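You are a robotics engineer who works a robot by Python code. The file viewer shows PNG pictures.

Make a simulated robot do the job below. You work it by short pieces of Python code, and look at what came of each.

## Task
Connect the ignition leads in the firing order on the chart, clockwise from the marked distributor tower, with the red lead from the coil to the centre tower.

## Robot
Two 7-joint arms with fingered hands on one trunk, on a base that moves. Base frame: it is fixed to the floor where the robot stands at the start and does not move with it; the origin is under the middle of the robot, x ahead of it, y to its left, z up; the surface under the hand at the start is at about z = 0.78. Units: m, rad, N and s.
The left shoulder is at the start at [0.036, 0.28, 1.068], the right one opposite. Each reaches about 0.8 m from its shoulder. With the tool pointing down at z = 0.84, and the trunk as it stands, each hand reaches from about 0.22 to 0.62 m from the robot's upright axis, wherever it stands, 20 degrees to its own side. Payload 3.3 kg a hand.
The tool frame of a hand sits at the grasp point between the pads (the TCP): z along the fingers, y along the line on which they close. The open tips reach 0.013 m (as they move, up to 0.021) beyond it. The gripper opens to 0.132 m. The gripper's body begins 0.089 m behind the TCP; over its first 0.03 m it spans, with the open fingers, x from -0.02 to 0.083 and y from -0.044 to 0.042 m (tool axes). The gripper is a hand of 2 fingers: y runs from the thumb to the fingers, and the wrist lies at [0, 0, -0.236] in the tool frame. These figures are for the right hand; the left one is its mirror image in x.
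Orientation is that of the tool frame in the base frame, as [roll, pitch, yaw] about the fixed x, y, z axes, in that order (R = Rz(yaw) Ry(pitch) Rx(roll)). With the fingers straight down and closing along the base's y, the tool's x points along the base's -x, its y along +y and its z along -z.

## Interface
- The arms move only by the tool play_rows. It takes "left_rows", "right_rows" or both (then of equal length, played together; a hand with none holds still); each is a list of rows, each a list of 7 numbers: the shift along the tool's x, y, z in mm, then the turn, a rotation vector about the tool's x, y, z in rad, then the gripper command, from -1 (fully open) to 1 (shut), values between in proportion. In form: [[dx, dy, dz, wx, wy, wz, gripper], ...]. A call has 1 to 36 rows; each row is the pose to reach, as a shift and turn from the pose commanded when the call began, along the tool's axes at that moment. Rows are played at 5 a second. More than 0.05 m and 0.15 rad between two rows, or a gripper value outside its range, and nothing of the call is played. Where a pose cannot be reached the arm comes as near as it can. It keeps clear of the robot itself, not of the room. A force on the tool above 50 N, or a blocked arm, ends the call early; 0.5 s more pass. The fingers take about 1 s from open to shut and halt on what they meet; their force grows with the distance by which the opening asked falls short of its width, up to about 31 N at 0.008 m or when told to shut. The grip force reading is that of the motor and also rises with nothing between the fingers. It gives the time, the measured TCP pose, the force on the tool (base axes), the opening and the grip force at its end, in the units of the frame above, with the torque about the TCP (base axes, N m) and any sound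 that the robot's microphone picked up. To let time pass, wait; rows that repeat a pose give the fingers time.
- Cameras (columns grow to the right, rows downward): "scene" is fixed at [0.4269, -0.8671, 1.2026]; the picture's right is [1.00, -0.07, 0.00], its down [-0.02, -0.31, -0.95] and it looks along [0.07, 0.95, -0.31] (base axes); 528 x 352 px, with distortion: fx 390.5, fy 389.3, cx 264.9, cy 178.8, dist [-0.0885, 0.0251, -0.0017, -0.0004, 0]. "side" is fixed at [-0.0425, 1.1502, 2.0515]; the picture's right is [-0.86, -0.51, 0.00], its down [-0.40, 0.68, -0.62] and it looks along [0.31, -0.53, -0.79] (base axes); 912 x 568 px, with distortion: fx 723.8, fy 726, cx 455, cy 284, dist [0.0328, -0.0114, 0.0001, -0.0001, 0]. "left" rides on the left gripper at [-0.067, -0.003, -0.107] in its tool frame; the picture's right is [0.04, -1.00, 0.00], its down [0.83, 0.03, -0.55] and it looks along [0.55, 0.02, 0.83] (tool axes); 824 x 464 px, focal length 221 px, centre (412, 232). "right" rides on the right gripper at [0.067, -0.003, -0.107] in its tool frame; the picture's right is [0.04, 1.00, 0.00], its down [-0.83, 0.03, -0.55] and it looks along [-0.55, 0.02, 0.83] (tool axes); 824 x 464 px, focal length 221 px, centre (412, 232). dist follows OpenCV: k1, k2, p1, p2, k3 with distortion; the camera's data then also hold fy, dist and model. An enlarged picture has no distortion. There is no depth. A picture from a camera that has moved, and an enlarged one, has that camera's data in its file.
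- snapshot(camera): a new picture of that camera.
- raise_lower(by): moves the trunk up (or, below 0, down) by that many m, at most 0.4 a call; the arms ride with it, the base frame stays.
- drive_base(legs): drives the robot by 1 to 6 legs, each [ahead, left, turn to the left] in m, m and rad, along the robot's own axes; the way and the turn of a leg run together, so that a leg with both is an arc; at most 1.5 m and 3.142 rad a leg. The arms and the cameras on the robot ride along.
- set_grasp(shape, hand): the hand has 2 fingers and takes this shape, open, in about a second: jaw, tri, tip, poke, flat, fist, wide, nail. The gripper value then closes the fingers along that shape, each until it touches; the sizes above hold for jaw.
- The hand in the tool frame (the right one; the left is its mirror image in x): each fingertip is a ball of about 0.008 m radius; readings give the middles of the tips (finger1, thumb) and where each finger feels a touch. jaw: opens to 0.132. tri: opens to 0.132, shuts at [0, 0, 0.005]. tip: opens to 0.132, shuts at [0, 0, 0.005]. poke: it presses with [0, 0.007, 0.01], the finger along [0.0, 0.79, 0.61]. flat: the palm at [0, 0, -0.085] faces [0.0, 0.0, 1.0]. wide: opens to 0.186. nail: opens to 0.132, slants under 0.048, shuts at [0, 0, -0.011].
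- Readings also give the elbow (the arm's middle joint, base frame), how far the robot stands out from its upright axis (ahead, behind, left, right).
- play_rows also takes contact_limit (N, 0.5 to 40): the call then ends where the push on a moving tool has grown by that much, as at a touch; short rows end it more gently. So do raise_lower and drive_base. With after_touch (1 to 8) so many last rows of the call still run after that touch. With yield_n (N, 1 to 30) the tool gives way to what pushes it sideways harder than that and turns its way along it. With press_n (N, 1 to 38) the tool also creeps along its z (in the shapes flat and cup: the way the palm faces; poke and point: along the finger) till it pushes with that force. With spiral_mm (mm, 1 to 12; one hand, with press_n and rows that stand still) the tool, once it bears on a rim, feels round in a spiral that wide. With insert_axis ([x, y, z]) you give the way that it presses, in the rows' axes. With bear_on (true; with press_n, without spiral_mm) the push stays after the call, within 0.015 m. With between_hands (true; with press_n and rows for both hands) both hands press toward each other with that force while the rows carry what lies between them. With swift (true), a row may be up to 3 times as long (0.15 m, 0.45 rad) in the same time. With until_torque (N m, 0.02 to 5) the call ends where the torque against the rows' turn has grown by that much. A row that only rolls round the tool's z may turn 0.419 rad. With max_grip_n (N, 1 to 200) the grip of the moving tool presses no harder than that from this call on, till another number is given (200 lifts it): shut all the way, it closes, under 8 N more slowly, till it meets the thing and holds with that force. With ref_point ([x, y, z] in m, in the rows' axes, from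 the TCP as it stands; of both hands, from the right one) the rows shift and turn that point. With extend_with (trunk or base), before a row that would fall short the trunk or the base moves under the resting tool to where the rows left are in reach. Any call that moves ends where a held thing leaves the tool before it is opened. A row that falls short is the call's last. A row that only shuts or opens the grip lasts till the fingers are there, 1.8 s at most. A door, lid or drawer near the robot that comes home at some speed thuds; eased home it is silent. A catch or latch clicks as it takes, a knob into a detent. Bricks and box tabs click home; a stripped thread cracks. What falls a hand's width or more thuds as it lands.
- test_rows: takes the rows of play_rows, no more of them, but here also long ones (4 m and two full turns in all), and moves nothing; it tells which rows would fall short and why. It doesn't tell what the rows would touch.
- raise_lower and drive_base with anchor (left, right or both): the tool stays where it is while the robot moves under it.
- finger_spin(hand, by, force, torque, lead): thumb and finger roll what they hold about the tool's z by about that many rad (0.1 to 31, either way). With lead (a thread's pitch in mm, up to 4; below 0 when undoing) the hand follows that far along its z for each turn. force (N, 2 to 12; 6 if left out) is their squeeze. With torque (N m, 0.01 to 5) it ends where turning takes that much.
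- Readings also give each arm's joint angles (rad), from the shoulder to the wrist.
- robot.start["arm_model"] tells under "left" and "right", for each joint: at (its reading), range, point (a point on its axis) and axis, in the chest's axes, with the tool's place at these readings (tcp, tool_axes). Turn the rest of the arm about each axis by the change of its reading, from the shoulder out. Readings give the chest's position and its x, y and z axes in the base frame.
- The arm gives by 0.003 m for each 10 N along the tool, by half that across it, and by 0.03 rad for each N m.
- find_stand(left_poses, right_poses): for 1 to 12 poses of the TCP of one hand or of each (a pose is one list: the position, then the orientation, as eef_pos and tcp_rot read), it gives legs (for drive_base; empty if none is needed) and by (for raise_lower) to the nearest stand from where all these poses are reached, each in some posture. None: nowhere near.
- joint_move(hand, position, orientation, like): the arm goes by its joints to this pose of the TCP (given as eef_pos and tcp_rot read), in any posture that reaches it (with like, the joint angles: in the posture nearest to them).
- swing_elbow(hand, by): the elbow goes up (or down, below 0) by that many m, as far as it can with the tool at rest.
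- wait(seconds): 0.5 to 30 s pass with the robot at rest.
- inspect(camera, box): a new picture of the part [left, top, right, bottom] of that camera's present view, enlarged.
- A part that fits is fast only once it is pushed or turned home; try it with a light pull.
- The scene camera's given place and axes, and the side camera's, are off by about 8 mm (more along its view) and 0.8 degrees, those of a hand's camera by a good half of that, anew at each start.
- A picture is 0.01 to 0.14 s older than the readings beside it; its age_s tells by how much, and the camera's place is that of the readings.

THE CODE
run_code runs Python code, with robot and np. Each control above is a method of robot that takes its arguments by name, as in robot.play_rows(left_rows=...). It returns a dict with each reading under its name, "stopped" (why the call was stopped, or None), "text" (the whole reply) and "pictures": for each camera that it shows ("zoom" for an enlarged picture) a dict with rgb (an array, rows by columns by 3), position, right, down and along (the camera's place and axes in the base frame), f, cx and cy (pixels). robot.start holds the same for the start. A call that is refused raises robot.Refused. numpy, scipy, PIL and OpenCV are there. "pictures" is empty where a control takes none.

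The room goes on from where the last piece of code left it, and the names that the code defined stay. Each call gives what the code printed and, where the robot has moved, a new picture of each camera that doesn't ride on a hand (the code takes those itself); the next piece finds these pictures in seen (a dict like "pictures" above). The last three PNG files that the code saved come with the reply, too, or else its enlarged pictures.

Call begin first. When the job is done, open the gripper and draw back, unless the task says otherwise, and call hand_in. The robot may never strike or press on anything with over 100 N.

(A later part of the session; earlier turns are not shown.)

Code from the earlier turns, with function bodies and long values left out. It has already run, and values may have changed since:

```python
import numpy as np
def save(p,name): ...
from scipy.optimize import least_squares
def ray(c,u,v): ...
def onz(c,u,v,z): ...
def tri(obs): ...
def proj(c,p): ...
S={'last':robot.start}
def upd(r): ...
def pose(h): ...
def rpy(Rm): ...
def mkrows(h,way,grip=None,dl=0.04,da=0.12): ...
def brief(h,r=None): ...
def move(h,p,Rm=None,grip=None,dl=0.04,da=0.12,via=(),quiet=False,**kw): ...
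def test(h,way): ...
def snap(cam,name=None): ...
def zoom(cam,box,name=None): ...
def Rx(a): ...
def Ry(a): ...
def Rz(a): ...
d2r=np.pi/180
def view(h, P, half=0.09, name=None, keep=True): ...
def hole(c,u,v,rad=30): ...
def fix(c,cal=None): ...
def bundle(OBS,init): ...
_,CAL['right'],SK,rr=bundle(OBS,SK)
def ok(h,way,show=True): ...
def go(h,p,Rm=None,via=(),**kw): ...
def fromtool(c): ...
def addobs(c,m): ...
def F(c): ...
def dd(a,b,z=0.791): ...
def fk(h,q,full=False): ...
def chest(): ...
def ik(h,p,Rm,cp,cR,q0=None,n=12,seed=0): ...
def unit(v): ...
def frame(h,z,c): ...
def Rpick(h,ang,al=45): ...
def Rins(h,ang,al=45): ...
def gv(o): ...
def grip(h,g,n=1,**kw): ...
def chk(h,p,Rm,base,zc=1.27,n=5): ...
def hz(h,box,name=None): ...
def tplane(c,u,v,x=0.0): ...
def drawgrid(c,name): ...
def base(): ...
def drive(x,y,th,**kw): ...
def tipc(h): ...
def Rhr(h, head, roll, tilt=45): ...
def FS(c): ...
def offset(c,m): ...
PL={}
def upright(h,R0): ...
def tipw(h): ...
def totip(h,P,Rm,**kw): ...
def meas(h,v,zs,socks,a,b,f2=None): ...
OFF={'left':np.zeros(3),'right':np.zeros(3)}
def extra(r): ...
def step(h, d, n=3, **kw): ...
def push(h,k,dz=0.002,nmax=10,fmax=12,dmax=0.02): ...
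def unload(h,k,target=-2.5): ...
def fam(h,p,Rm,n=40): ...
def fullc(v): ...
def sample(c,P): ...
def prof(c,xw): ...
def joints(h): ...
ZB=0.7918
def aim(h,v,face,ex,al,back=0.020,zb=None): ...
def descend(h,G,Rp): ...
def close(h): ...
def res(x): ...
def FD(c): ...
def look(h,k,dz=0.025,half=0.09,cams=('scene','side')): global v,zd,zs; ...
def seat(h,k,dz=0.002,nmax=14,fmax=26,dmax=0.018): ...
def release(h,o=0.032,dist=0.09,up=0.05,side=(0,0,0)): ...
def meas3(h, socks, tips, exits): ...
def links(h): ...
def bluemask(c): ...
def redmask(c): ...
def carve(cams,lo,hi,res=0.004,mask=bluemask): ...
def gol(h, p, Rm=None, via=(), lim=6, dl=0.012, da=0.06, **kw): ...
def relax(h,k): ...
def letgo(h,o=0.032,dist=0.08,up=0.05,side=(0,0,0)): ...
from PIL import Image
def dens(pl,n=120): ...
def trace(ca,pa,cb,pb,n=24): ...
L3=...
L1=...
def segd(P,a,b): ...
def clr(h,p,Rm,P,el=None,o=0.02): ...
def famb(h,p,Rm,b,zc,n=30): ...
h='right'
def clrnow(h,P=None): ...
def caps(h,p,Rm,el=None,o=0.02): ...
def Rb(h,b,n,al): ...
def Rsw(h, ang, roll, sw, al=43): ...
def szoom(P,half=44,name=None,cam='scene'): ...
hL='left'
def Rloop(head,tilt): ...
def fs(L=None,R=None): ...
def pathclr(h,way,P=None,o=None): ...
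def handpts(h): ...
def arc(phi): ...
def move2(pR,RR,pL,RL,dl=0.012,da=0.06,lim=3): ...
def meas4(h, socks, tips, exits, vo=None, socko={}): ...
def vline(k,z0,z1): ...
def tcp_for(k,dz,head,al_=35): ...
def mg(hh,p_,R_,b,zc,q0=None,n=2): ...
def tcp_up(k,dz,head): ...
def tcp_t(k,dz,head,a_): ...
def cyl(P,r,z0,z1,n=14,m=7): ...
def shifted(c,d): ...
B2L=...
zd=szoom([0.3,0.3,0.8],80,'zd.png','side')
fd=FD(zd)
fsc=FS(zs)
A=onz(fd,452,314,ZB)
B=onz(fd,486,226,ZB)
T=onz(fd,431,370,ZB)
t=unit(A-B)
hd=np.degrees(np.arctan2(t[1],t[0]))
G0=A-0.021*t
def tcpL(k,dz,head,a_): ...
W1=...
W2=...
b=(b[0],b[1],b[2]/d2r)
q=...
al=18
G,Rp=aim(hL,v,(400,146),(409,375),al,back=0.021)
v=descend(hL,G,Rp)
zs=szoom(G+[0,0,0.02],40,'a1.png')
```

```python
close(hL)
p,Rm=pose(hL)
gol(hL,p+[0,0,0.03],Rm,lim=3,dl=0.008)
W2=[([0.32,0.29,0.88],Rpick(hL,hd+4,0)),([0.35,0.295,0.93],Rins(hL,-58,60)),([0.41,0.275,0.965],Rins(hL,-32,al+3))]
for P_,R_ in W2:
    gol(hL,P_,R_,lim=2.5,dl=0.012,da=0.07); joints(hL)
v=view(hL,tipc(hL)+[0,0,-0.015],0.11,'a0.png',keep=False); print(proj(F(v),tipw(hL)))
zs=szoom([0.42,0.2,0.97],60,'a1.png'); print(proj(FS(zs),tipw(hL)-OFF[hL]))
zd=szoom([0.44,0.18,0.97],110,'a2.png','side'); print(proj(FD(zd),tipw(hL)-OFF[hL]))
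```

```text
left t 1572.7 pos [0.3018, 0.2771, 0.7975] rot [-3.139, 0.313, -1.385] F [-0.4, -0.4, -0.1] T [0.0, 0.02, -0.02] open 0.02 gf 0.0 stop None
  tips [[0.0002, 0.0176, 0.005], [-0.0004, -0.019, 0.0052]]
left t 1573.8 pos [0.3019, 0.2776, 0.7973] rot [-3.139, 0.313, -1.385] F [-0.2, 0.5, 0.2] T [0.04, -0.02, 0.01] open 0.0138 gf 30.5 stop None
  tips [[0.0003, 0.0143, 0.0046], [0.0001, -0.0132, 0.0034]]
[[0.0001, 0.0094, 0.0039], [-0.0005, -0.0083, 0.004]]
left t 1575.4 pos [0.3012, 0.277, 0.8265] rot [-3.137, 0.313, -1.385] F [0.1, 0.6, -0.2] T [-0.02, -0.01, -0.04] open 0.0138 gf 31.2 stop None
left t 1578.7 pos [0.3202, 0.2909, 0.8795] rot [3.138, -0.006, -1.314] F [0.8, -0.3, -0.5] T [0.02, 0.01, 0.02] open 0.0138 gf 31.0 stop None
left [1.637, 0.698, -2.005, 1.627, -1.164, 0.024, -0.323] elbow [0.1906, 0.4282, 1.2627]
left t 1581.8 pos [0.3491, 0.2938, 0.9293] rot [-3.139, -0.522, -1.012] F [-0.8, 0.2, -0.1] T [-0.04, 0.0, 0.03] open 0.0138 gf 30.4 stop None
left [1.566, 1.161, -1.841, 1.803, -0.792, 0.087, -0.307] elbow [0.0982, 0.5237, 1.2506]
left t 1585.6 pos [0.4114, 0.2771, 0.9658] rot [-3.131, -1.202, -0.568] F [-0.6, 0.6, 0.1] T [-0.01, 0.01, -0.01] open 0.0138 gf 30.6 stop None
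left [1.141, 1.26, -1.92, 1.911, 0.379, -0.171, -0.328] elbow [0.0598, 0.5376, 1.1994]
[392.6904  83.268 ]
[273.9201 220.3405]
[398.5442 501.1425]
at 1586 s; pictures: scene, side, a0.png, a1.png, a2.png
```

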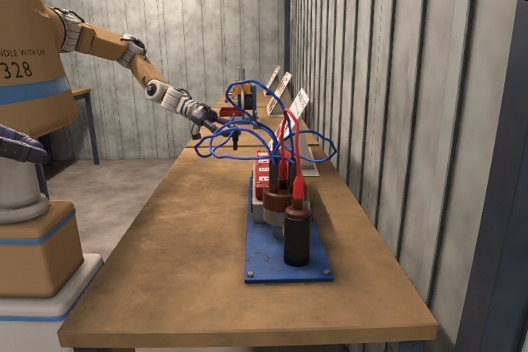

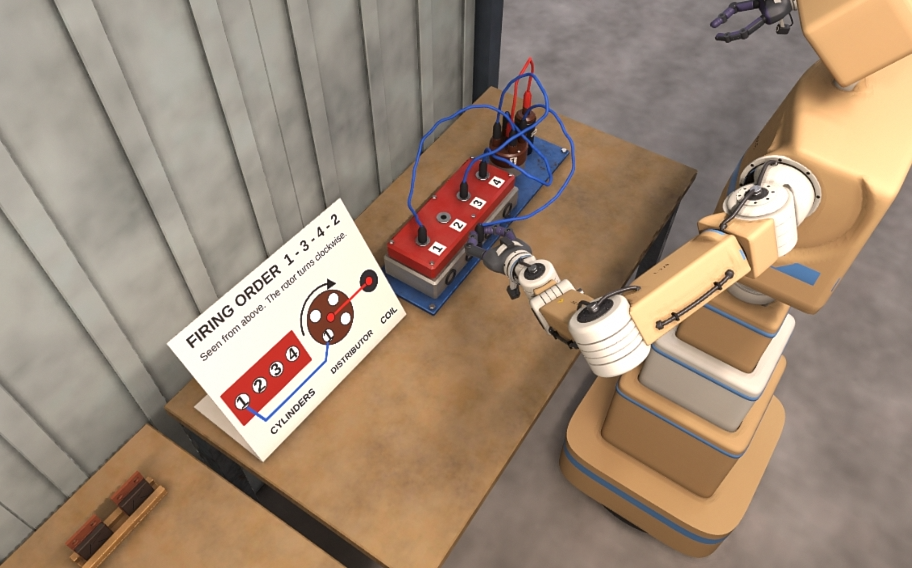

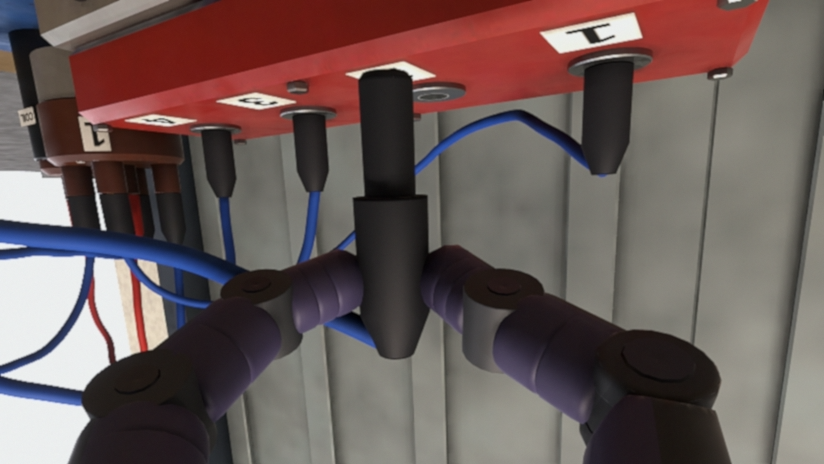

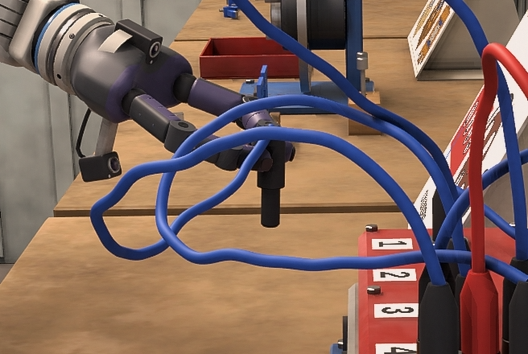

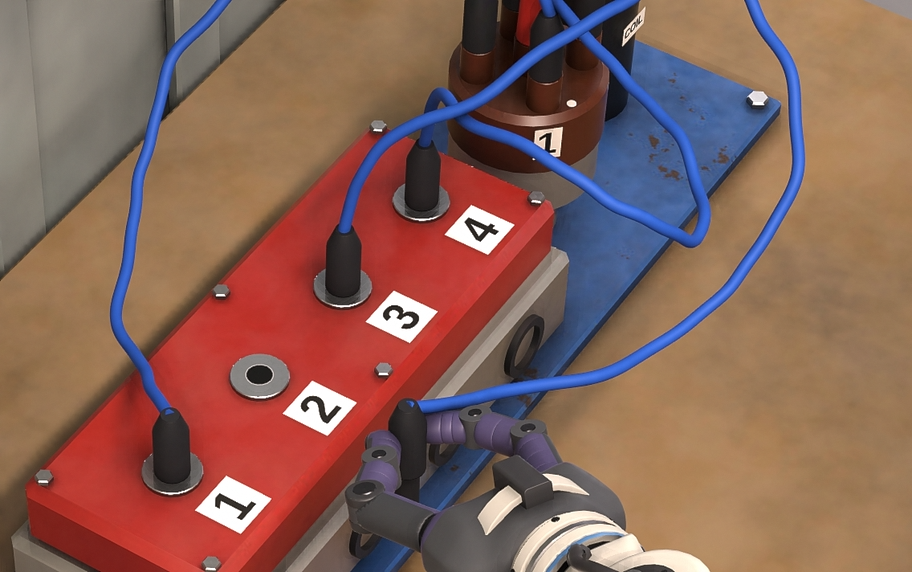

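```python
tp=meas4(hL,{'c2':(433,96)},dict(h=(386,74),s=(271,224)),dict(h=(396,352),d=(408,404)))
Ri=upright(hL,Rins(hL,-20,np.degrees(np.arctan2(PL[hL]['ax'][2],-PL[hL]['ax'][0]))))
P_=SK['c2']+OFF[hL]+[0,0,0.018]-Ri@PL[hL]['tip']
ENG=np.vstack([cyl(SK[k],0.0095,0.896,0.94) for k in ('c1','c3','c4')]+[np.array([[x,y,z] for x in (0.465,0.5) for y in np.linspace(0.03,0.34,25) for z in (0.8,0.84,0.87,0.893)])])
OBS3=np.vstack([L1,L3,dens(B2L,30),ENG])
print(P_,sorted((b,a) for a,b in clr(hL,P_,Ri,OBS3,None,0.0174).items())[:3],sorted((b,a) for a,b in clr(hL,P_-[0,0,0.047],Ri,OBS3,None,0.0174).items())[:3],ok(hL,[(P_,Ri),(P_-[0,0,0.055],Ri)]))
gol(hL,P_,Ri,lim=2.5,dl=0.008,da=0.04); joints(hL)
look(hL,'c2',0.035,0.09)
```

```text
off [ 0.0012  0.0018 -0.0004] other [-0.0003 -0.0009 -0.0016] tip [0.4116 0.273  0.9146] axis [-0.0444  0.0575 -0.9974] len 0.0699 res [ 0.7 -0.2  0.5 -0.  -0.  -0.   0.1 -0.7  0.4  0.7 -0.6  1.4 -0.5  0.2 -0.9  0.4] 
 tool {'tip': array([-0.0473,  0.0013,  0.0208]), 'ax': array([-0.9549, -0.0214,  0.296 ])} al 17.222033800097893
[0.5264 0.2245 0.9641] [(0.029, 'tmid'), (0.031, 'tprox'), (0.035, 'ttip')] [(0.011, 'tmid'), (0.011, 'tprox'), (0.018, 'fmid')] True
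left t 1591.2 pos [0.5258, 0.2236, 0.9635] rot [3.058, -1.271, -0.268] F [-0.9, 1.0, 0.7] T [-0.01, -0.01, -0.01] open 0.0138 gf 30.9 stop None
left [1.103, 0.85, -1.768, 1.562, 0.377, -0.426, -0.182] elbow [0.141, 0.4669, 1.157]
hand: hole [397.2614  23.6859] tip [393.4016 125.2423]
scene: hole [284.8047 235.0127] tip [284.0807 200.7767]
side: hole [447.1999 357.2397] tip [449.8788 322.9862]
at 1591 s; pictures: scene, side, a0.png, a1.png, a2.png
```

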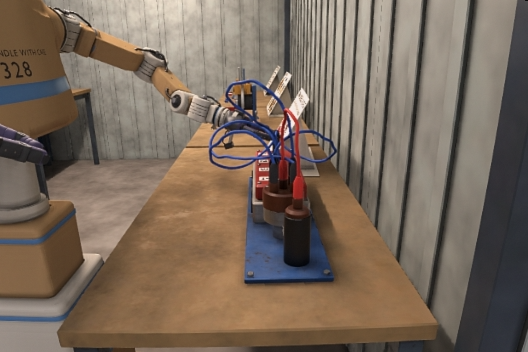

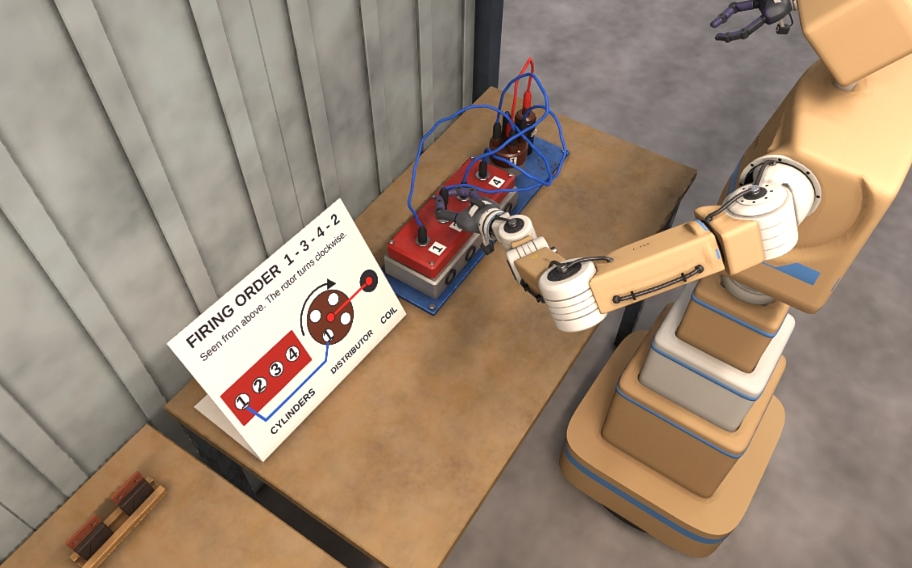

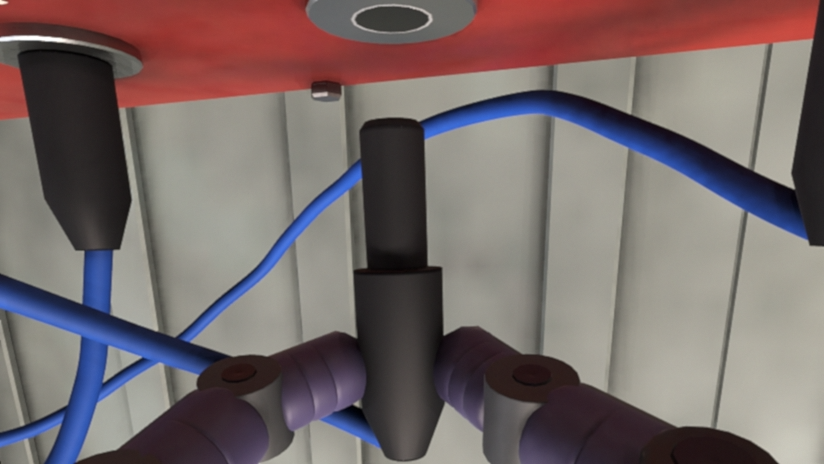

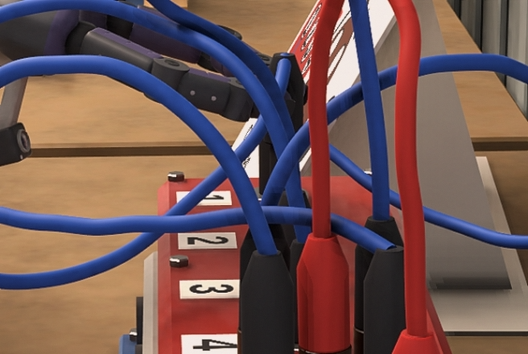

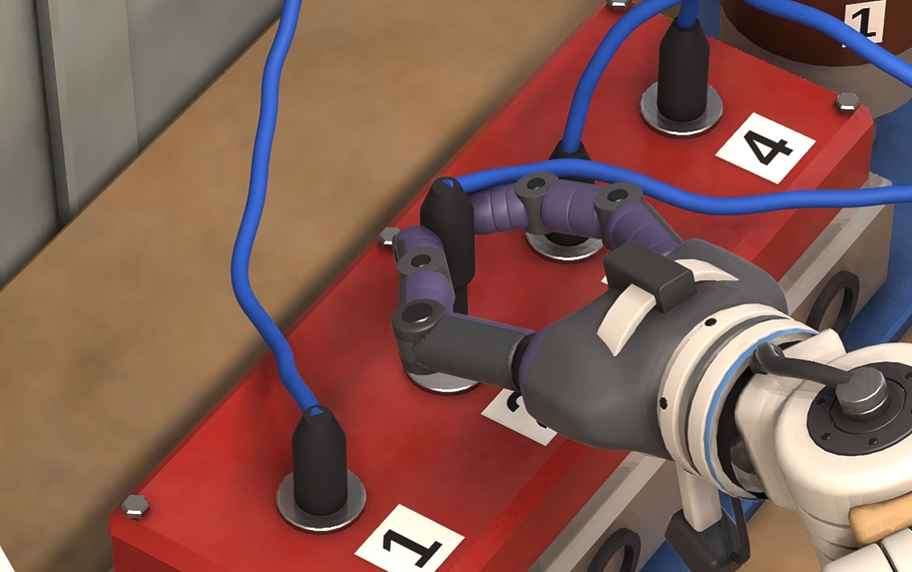

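```python
def fitplug(hh,socks,obs):
    p,Rm=v['tool']; fa=F(v); cams={'s':FS(zs),'d':FD(zd)}; Ls={'top':0,'face':0.0415,'tip':0.070}; pin=p+Rm[:,2]*0.004
    def mm(f,P,uv): return (proj(f,P)-uv)*((P-f['position'])@f['along'])/f['f']*1000
    def res(x):
        off,top=x[:3],x[3:6]; a=unit(np.array([x[6]*20,x[7]*20,-1.0])); out=[(off-OFF[hh])/0.003]
        for k in socks: out.append(mm(fa,SK[k]+off,socks[k])/0.4)
        for (c,n_),uv in obs.items():
            P=top+a*Ls[n_]; out.append(mm(fa,P+off,uv)/0.4 if c=='h' else mm(cams[c],P,uv)/0.8)
        d=pin-(top+off); out.append((d-a*(d@a))/0.0015)
        return np.concatenate(out)
    s=least_squares(res,np.r_[OFF[hh],tipw(hh)-OFF[hh]+[0,0,0.07],0,0],x_scale=0.001)
    off,top=s.x[:3],s.x[3:6]; a=unit(np.array([s.x[6]*20,s.x[7]*20,-1.0])); tp=top+0.07*a
    OFF[hh]=off; PL[hh]=dict(tip=Rm.T@(tp+off-p),ax=Rm.T@a)
    print('off',off,'tip',tp,'axis',a,'res',s.fun.round(1),PL[hh]); return tp
tp=fitplug(hL,{'c2':(392,19),'c3':(69,54)},{('h','tip'):(392,124),('h','face'):(398,274),('h','top'):(405,455),('d','top'):(447,183),('s','top'):(288,56)})
print('tip-hole',(tp-SK['c2'])*1000)
```

```text
off [ 0.0007  0.0015 -0.002 ] tip [0.5265 0.2187 0.9144] axis [-0.049   0.0074 -0.9988] res [-0.1 -0.1 -0.5  1.2 -2.7 -1.1  3.9  0.1 -0.5  0.1  0.1  0.1 -0.7 -0.4 -0.4 -1.2 -1.9 -0.2  1.6  0. ] {'tip': array([-0.0481,  0.0014,  0.0174]), 'ax': array([-0.9688, -0.0149,  0.2476])}
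tip-hole [-3.4604  0.3217 19.1429]
at 1591 s; pictures: none, as the robot has not moved
```

```python
z1=szoom(SK['c2']+[0,0,0.03],38,'z1.png','side')
OFF[hL]=np.array([0.0,0.0012,-0.0006])
tp=fitplug(hL,{'c2':(392,19)},{('h','tip'):(392,124),('h','face'):(398,274),('h','top'):(405,455),('d','top'):(447,183),('d','tip'):(449.5,323),('s','top'):(288,56)})
print('tip-hole',(tp-SK['c2'])*1000)
print([proj(FD(z1),P) for P in (SK['c2'],tp,tp-pose(hL)[1]@PL[hL]['ax']*0.0285,tp-pose(hL)[1]@PL[hL]['ax']*0.07)])
```

```text
off [-0.0008  0.0018 -0.0007] tip [0.5292 0.2179 0.913 ] axis [-0.0189 -0.0033 -0.9998] res [-0.3  0.2 -0.   0.6 -0.1  0.1 -0.  -0.1 -0.1 -0.2  0.2 -1.1  0.4 -0.1  0.2 -0.4 -0.3  0.   1.6 -0. ] {'tip': array([-0.0478,  0.0015,  0.0187]), 'ax': array([-0.9603, -0.0151,  0.2784])}
tip-hole [-0.7171 -0.5086 17.7442]
[array([439.0982, 410.8701]), array([443.3449, 343.4421]), array([439.5741, 232.2069]), array([433.8838,  64.3501])]
at 1591 s; pictures: z1.png
```

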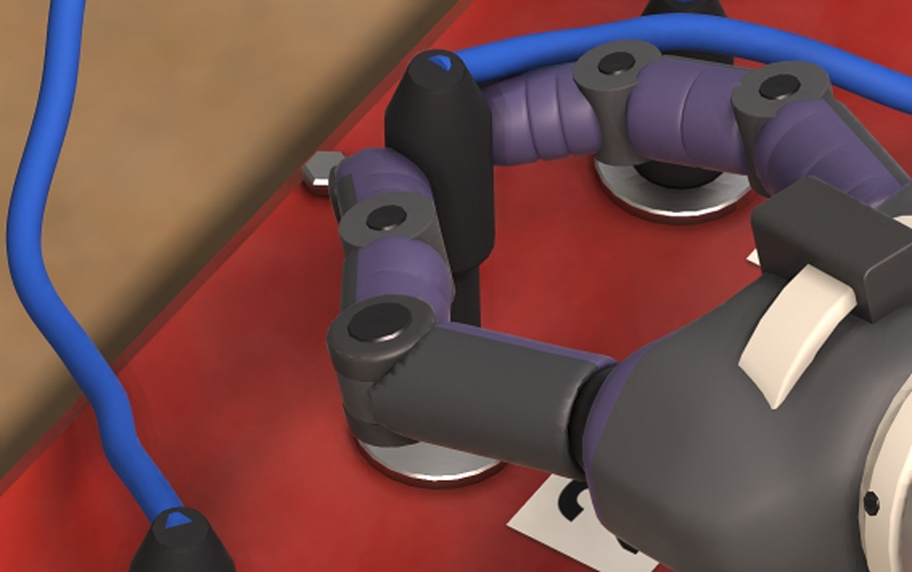

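```python
PL[hL]['tip']=PL[hL]['tip']+pose(hL)[1].T@np.array([-0.0008,0.0003,0])
R1=pose(hL)[1]
gol(hL,SK['c2']+OFF[hL]+[0,0,0.004]-R1@PL[hL]['tip'],R1,lim=3,dl=0.003)
d=SK['c2']+OFF[hL]-tipw(hL); print(d*1000)
if np.linalg.norm(d[:2])>0.0007: step(hL,[d[0]*0.8,d[1]*0.8,0]); print((SK['c2']+OFF[hL]-tipw(hL))*1000)
look(hL,'c2',0.02,0.07,cams=())
z1=szoom(SK['c2']+[0,0,0.025],38,'z1.png','side')
```

```text
left t 1592.6 pos [0.5272, 0.2235, 0.9507] rot [3.06, -1.271, -0.27] F [-0.4, 0.1, -0.2] T [-0.02, 0.0, -0.03] open 0.0138 gf 30.6 stop None
[ 0.1094  0.2797 -4.9425]
hand: hole [392.8102  75.4398] tip [391.8847 111.0866]
at 1593 s; pictures: scene, side, a0.png, z1.png
```

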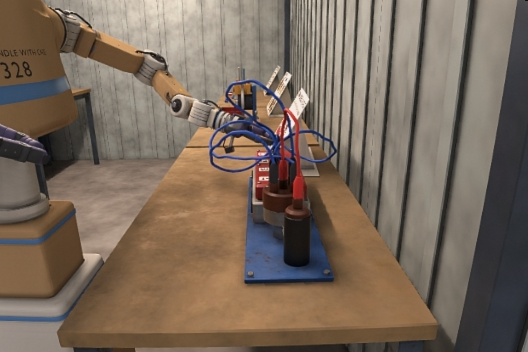

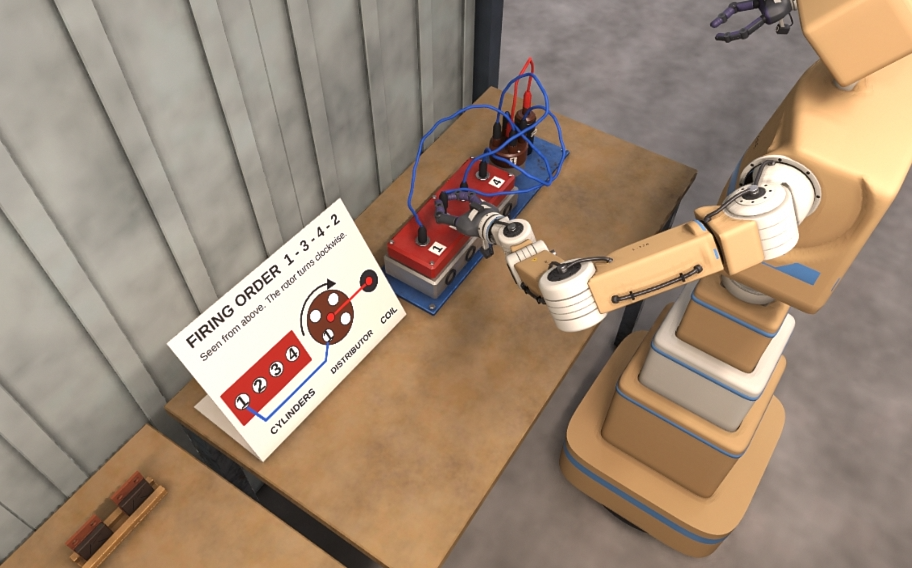

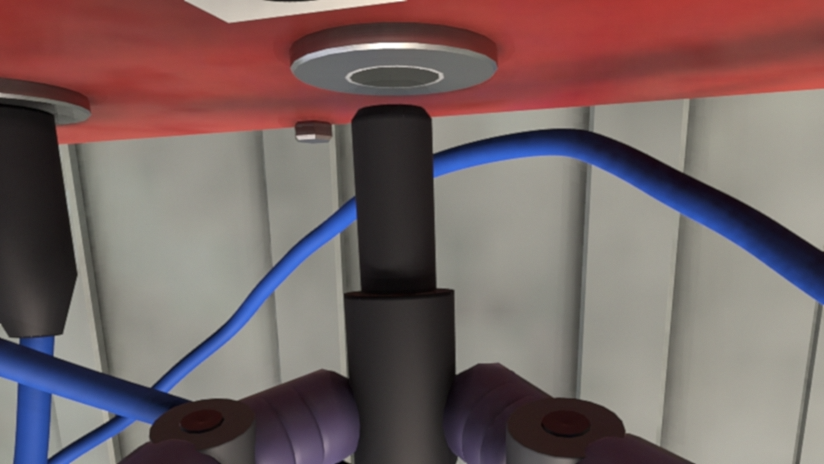

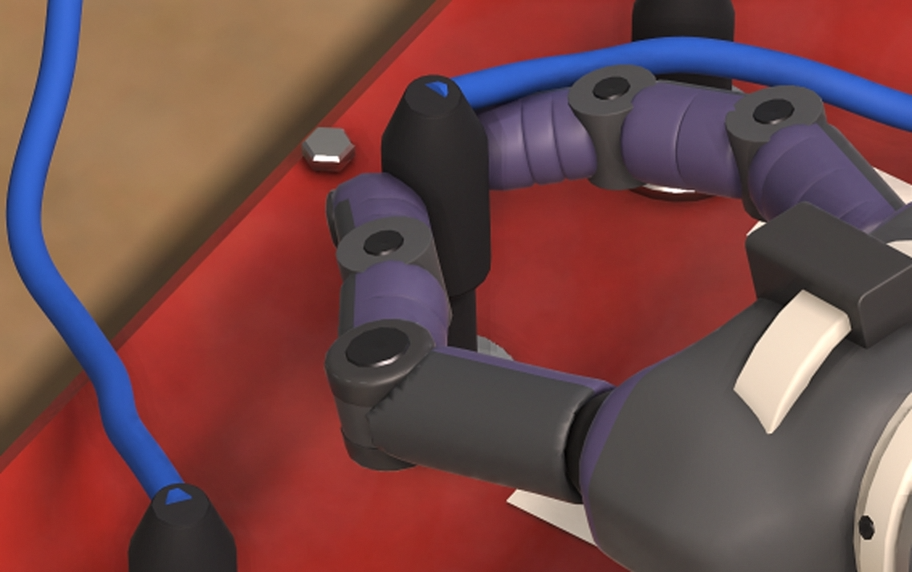

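```python
step(hL,[0.0002,0.0004,0])
push(hL,'c2',0.002,8,5,0.008)
look(hL,'c2',0.02,0.07,cams=())
z1=szoom(SK['c2']+[0,0,0.02],50,'z1.png','side')
```

```text
[-0.1  0.7 -2.3] [ 0.28  0.19 -0.32] 0.0138 None []
[ 0.1  0.8 -1. ] [ 0.24  0.57 -0.58] 0.0138 None []
[-0.8  1.   0.9] [-0.11  0.19 -0.23] 0.0138 None []
[-1.3 -0.6  3. ] [ 0.09  0.55 -0.44] 0.0138 None []
[ 0.2 -0.4  4.6] [-0.37  0.47 -0.19] 0.0138 None []
[0.1 1.6 7.4] [ 0.11  0.25 -0.38] 0.0139 None []
[0.1 0.5 9.4] [-0.11  0.79 -0.15] 0.0139 None []
hand: hole [396.2729  94.2338] tip [391.2944  27.4736]
at 1599 s; pictures: scene, side, a0.png, z1.png
```

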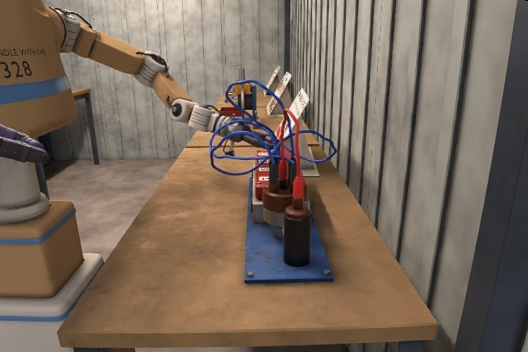

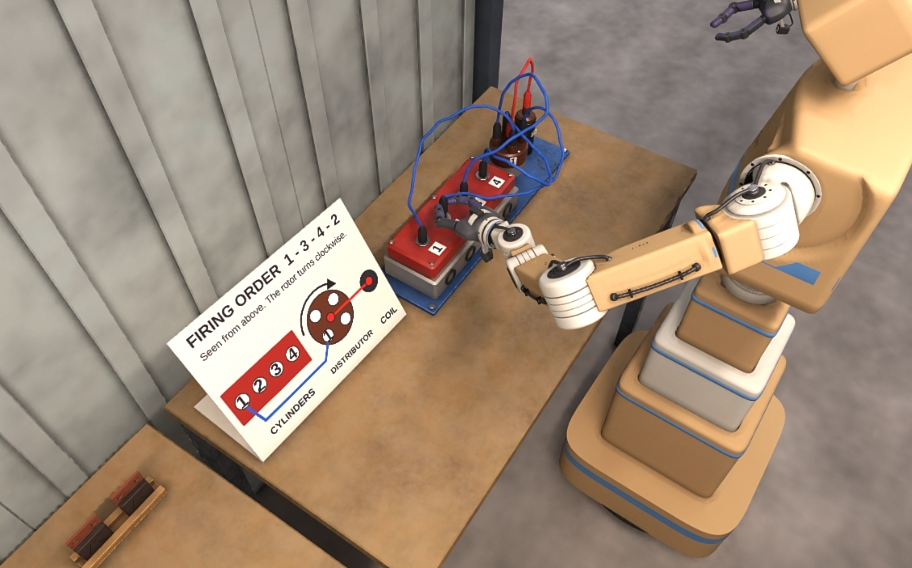

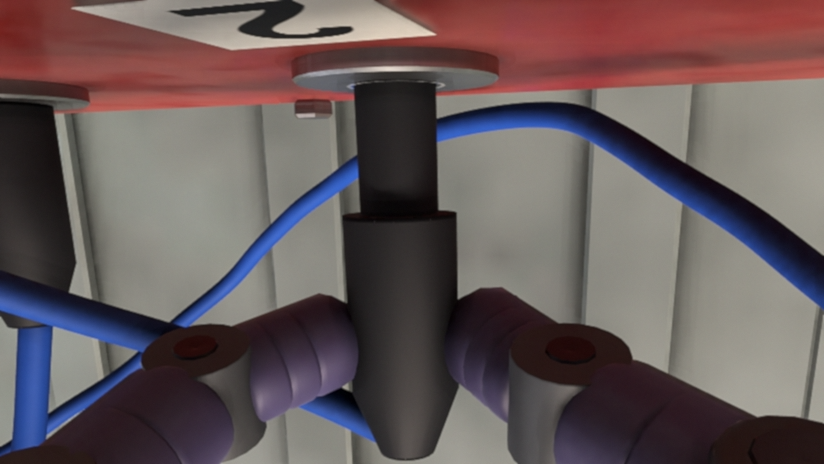

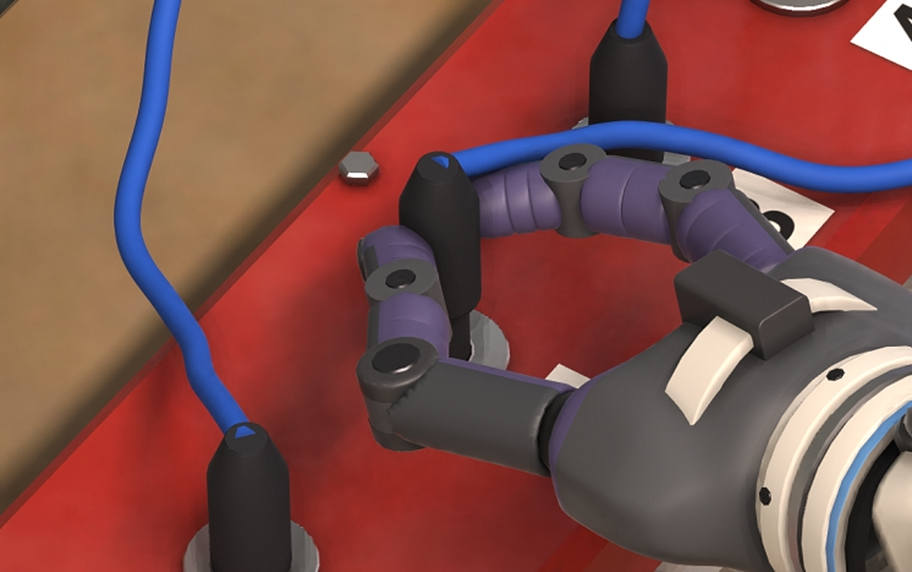

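```python
sn=seat(hL,'c2',dz=0.0025,nmax=18,fmax=24,dmax=0.032); print(sn); joints(hL)
if sn: relax(hL,'c2')
look(hL,'c2',0.012,0.08,cams=())
z1=szoom(SK['c2']+[0,0,0.02],60,'z1.png','side')
```

```text
[ 2.   0.  10.7] [0.2  0.42 1.96] 0.0139 None []
[ 0.5  0.6 10.2] [0.18 0.44 4.48] 0.0139 None []
[ 0.   1.  13.8] [0.4  0.63 3.05] 0.0139 None []
[ 0.1  1.  16.4] [-0.05  0.06  3.52] 0.0139 None []
[-0.   0.6 17.1] [0.37 0.97 6.56] 0.0139 None []
[-0.7  1.5 18.9] [-0.26  1.19  8.95] 0.0142 None []
[-1.1  0.6 19.7] [-1.19  1.26 12.35] 0.0143 None []
[ 0.8  0.3 23.2] [ 0.17  0.76 10.12] 0.0143 None []
[ 0.2  0.2 25.6] [-0.81  0.76 10.08] 0.0143 None []
[-0.1  1.9 27.8] [-0.64  1.31  9.86] 0.0143 None ['heard: snap']
[-0.7  1.  29.1] [-1.    0.83 12.79] 0.0143 None []
True
left [1.005, 0.749, -1.806, 1.365, 0.499, -0.335, -0.178] elbow [0.1455, 0.4428, 1.1313]
[-0.6  0.9 28.9] [-1.14, 0.84, 7.95] []
[-0.3  0.8 28.7] [-0.52, 0.72, 4.77] []
[-0.3  0.7 28.7] [-0.74, -0.15, 4.45] []
[-0.2  0.7 28.7] [-0.16, 0.45, 3.1] []
[-0.1  0.5 28.7] [-0.26, -0.46, 1.53] []
hand: hole [402.1203 155.6616] tip [394.7716 -20.0037]
at 1611 s; pictures: scene, side, a0.png, z1.png
```

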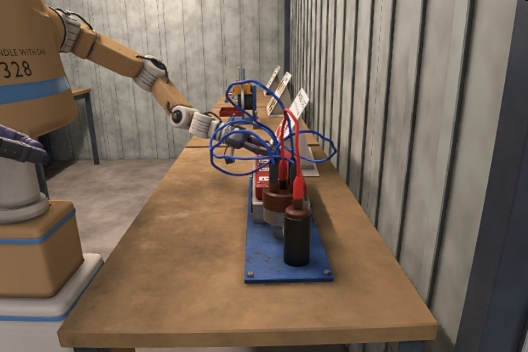

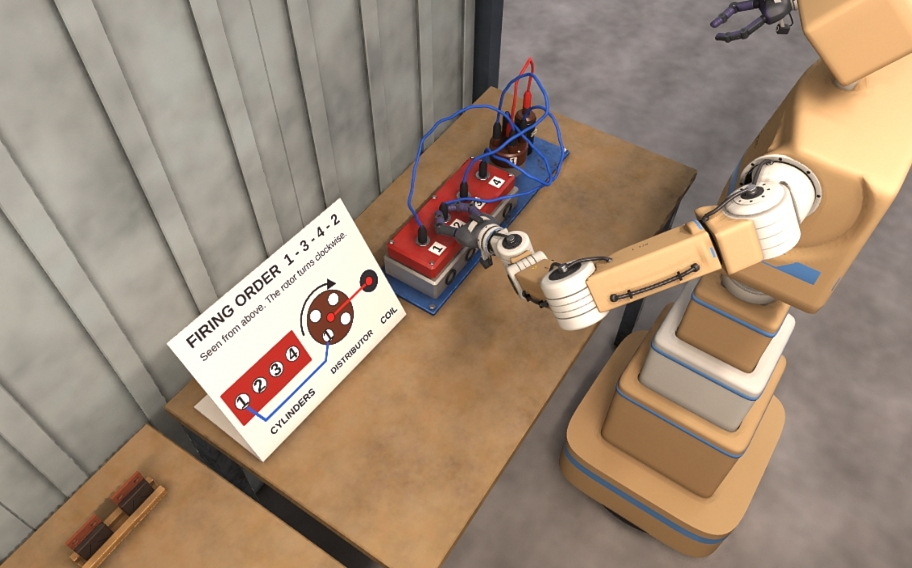

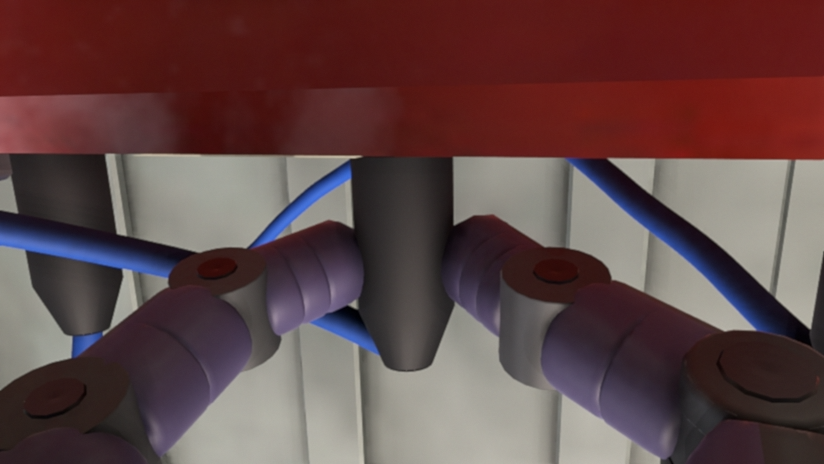

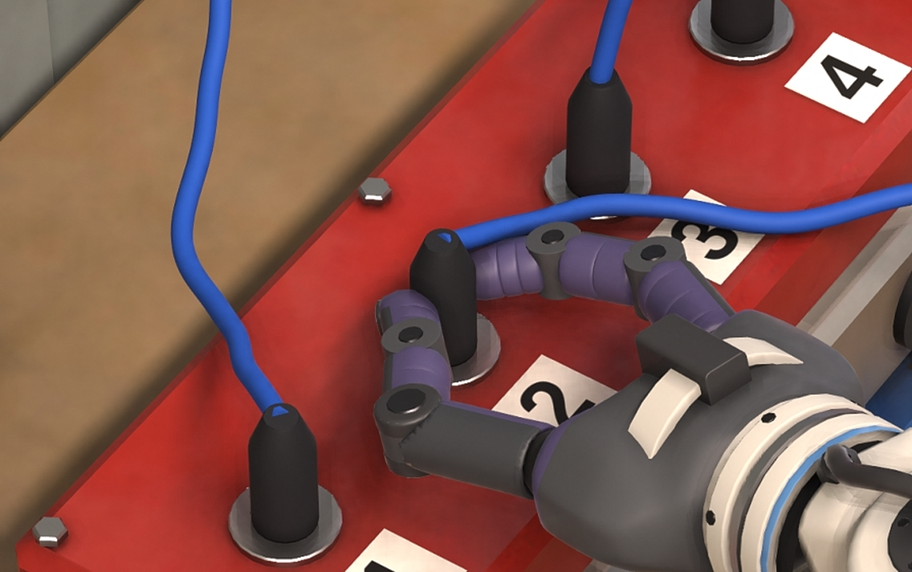

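```python
letgo(hL,0.03,0.1,0.025)
gol(hL,[0.38,0.29,0.965],Rins(hL,-30,15),lim=3,dl=0.01); joints(hL)
r=upd(robot.wait(seconds=2)); print(extra(r))
z1=view(hL,SK['c2']+[0,0,0.015],0.14,'z1.png',keep=False)
z2=szoom([0.52,0.18,0.92],90,'z2.png','side')
z3=szoom([0.5,-0.06,1.0],95,'z3.png','side')
```

```text
left t 1612.0 pos [0.5259, 0.2241, 0.9174] rot [3.058, -1.27, -0.269] F [-0.2, 0.7, -0.5] T [0.04, -0.01, -0.02] open 0.0329 gf 0.0 stop None
  tips [[0.0001, 0.0262, 0.0061], [0.0006, -0.0241, 0.0042]]
left t 1617.1 pos [0.4312, 0.2605, 0.9431] rot [3.057, -1.27, -0.266] F [-0.2, -0.6, 0.1] T [0.01, -0.03, -0.02] open 0.0302 gf 0.1 stop None
left t 1620.1 pos [0.381, 0.2898, 0.9649] rot [3.133, -1.308, -0.522] F [-0.2, -0.7, 0.7] T [0.02, 0.0, 0.02] open 0.0302 gf 0.0 stop None
left [0.951, 1.295, -1.916, 1.937, 0.651, -0.106, -0.442] elbow [0.0388, 0.5443, 1.1921]
[]
at 1622 s; pictures: scene, side, z1.png, z2.png, z3.png
```

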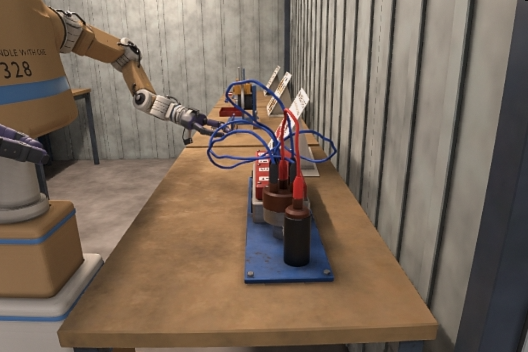

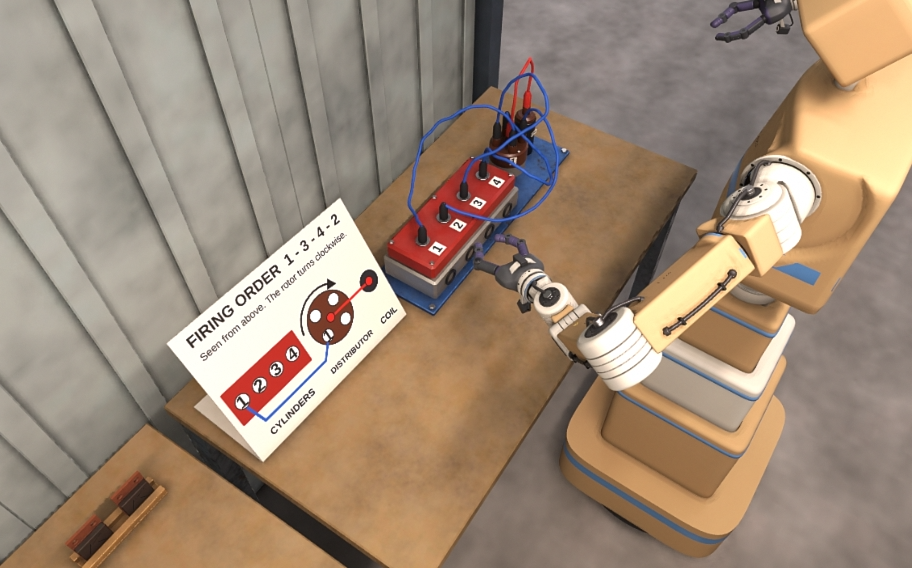

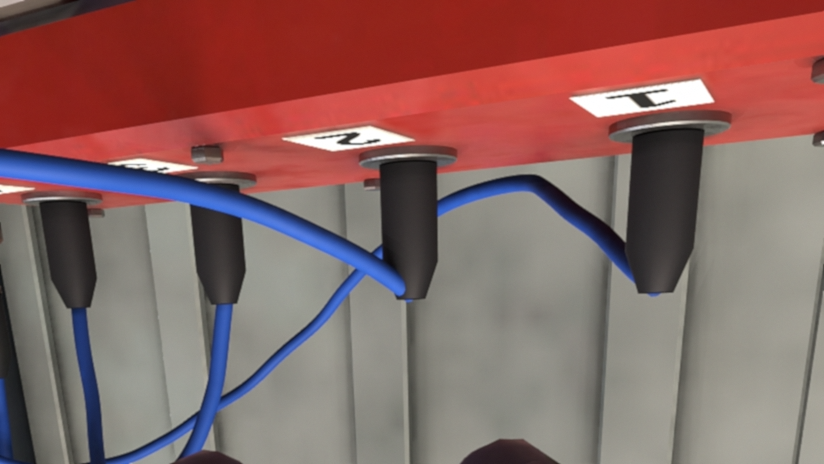

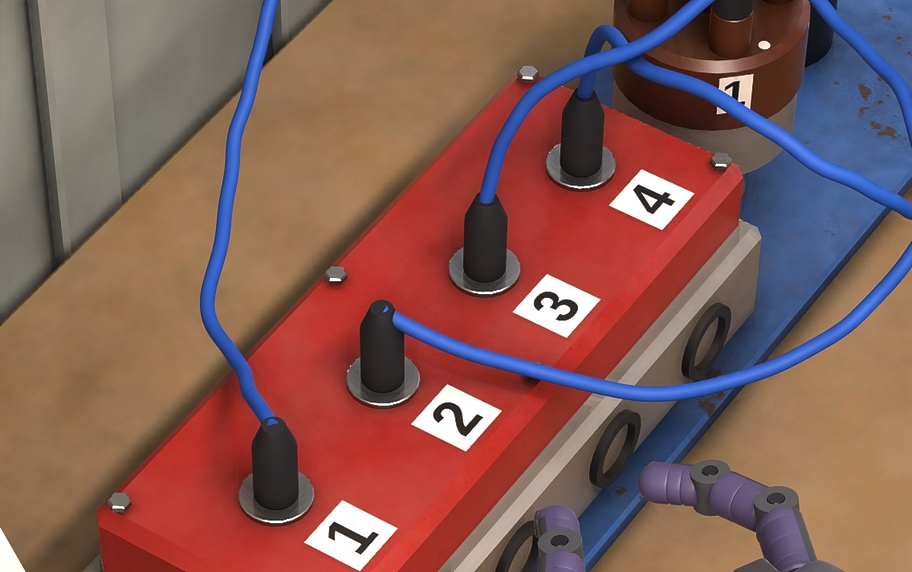

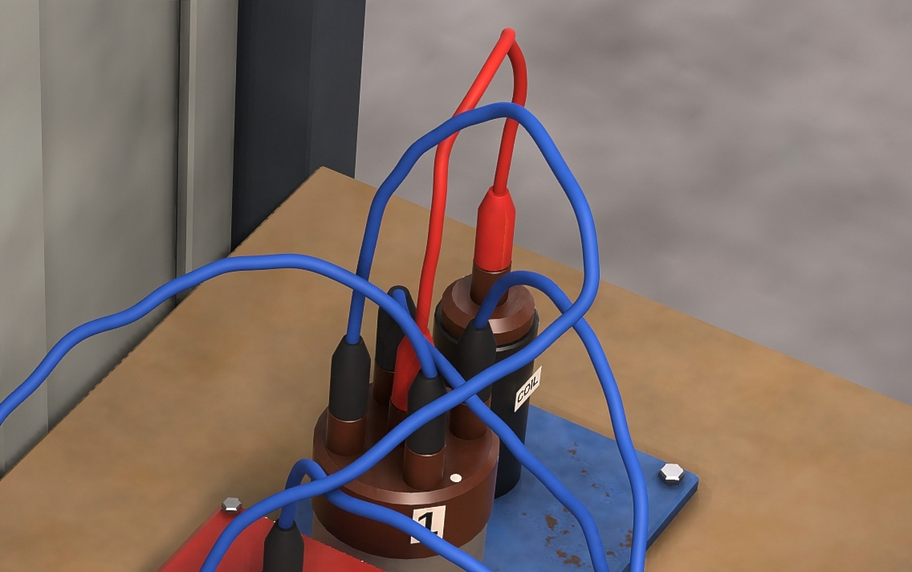

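```python
gol(hL,[0.31,0.36,1.12],Rins(hL,-25,30),via=[([0.34,0.33,1.02],Rins(hL,-28,22))],lim=4,dl=0.015)
r=upd(robot.wait(seconds=5)); print(extra(r))
z1=szoom([0.52,-0.09,0.945],44,'z1.png')
z2=szoom([0.517,-0.075,0.945],56,'z2.png','side')
z3=view(h,[0.52,-0.09,0.94],0.05,'z3.png',keep=False)
for k in ('T1','T2','T3','T4','C','coil'):
    print(k,'scene top',np.round(proj(FS(z1),SK[k]+[0,0,0.0435])),'side top',np.round(proj(FD(z2),SK[k]+[0,0,0.0435])))
```

```text
left t 1631.3 pos [0.3097, 0.36, 1.1195] rot [-3.135, -1.041, -0.438] F [0.3, 1.0, 0.3] T [-0.03, 0.0, -0.01] open 0.0302 gf 0.1 stop None
[]
T1 scene top [210.  41.] side top [454. 325.]
T2 scene top [215.  73.] side top [533. 240.]
T3 scene top [327.  39.] side top [322. 267.]
T4 scene top [339.  72.] side top [402. 184.]
C scene top [273.  56.] side top [428. 254.]
coil scene top [362. 155.] side top [568.  20.]
at 1636 s; pictures: scene, side, z1.png, z2.png, z3.png
```

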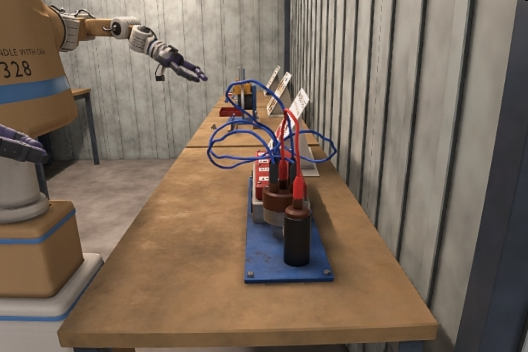

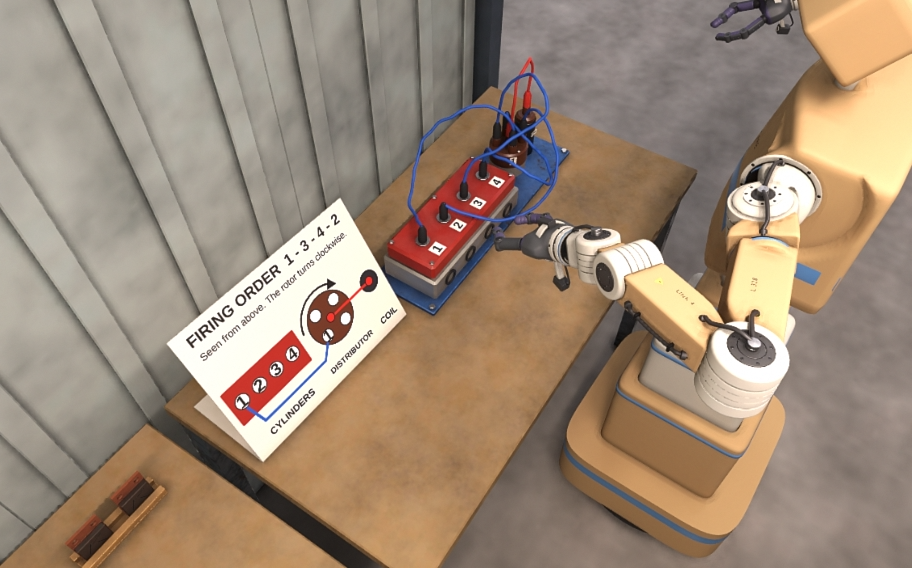

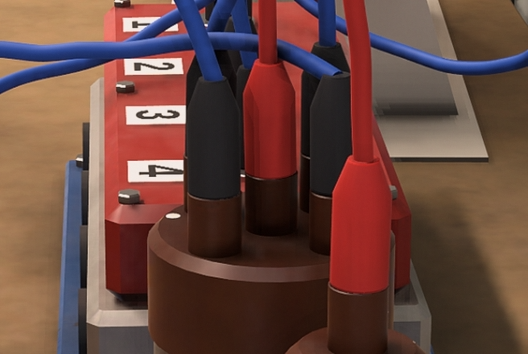

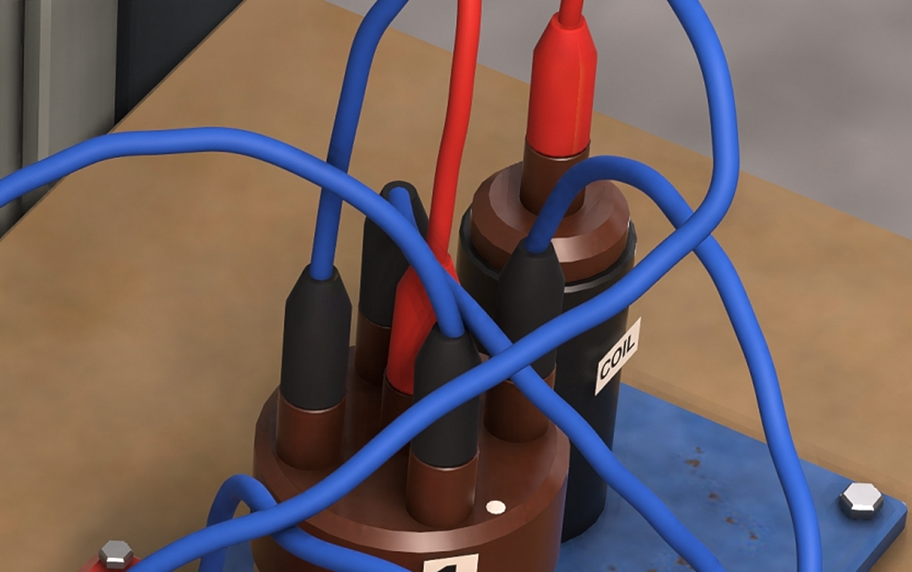

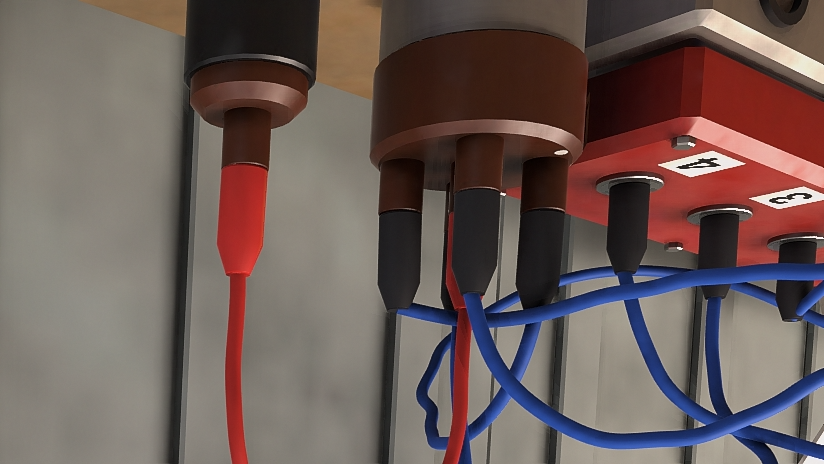

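```python
r=upd(robot.drive_base(legs=[[-0.2,0.0,0.0]],contact_limit=5)); print(r['stopped'],extra(r),r['robot x, y, heading'])
grip(hL,-1.0,2); grip(h,-1.0,2)
r=upd(robot.wait(seconds=8)); print(extra(r)); brief(h); brief(hL)
z1=szoom([0.5,0.08,0.96],150,'z1.png','side')
z2=szoom([0.52,-0.09,0.945],50,'z2.png')
a=robot.start['pictures']['side']['rgb']; b_=snap('side')['rgb']
Image.fromarray(np.hstack([a[40:568,0:620],b_[40:568,0:620]])).save('cmp.png')
```

```text
None [] [-0.2984, 0.0112, -0.067]
left t 1642.3 pos [0.11, 0.3746, 1.1212] rot [-3.134, -1.041, -0.441] F [0.6, 0.1, 0.2] T [-0.04, -0.01, -0.02] open 0.1314 gf 0.0 stop None
  tips [[-0.0001, 0.074, 0.0052], [0.0, -0.0756, 0.0053]]
right t 1643.7 pos [-0.005, -0.4246, 1.1003] rot [-3.14, 1.041, -2.604] F [1.2, 0.5, 0.9] T [0.02, 0.03, -0.01] open 0.132 gf 0.1 stop None
  tips [[0.0006, 0.0746, 0.0055], [-0.0003, -0.0755, 0.0051]]
[]
right t 1651.7 pos [-0.005, -0.4246, 1.1003] rot [-3.14, 1.041, -2.604] F [0.9, -0.4, 0.4] T [0.01, 0.02, 0.0] open 0.132 gf 0.0 stop None
left t 1651.7 pos [0.11, 0.3746, 1.1212] rot [-3.134, -1.041, -0.441] F [-0.1, 0.8, 0.4] T [0.02, 0.03, -0.02] open 0.1314 gf 0.0 stop None
at 1652 s; pictures: scene, side, z1.png, z2.png, cmp.png
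```

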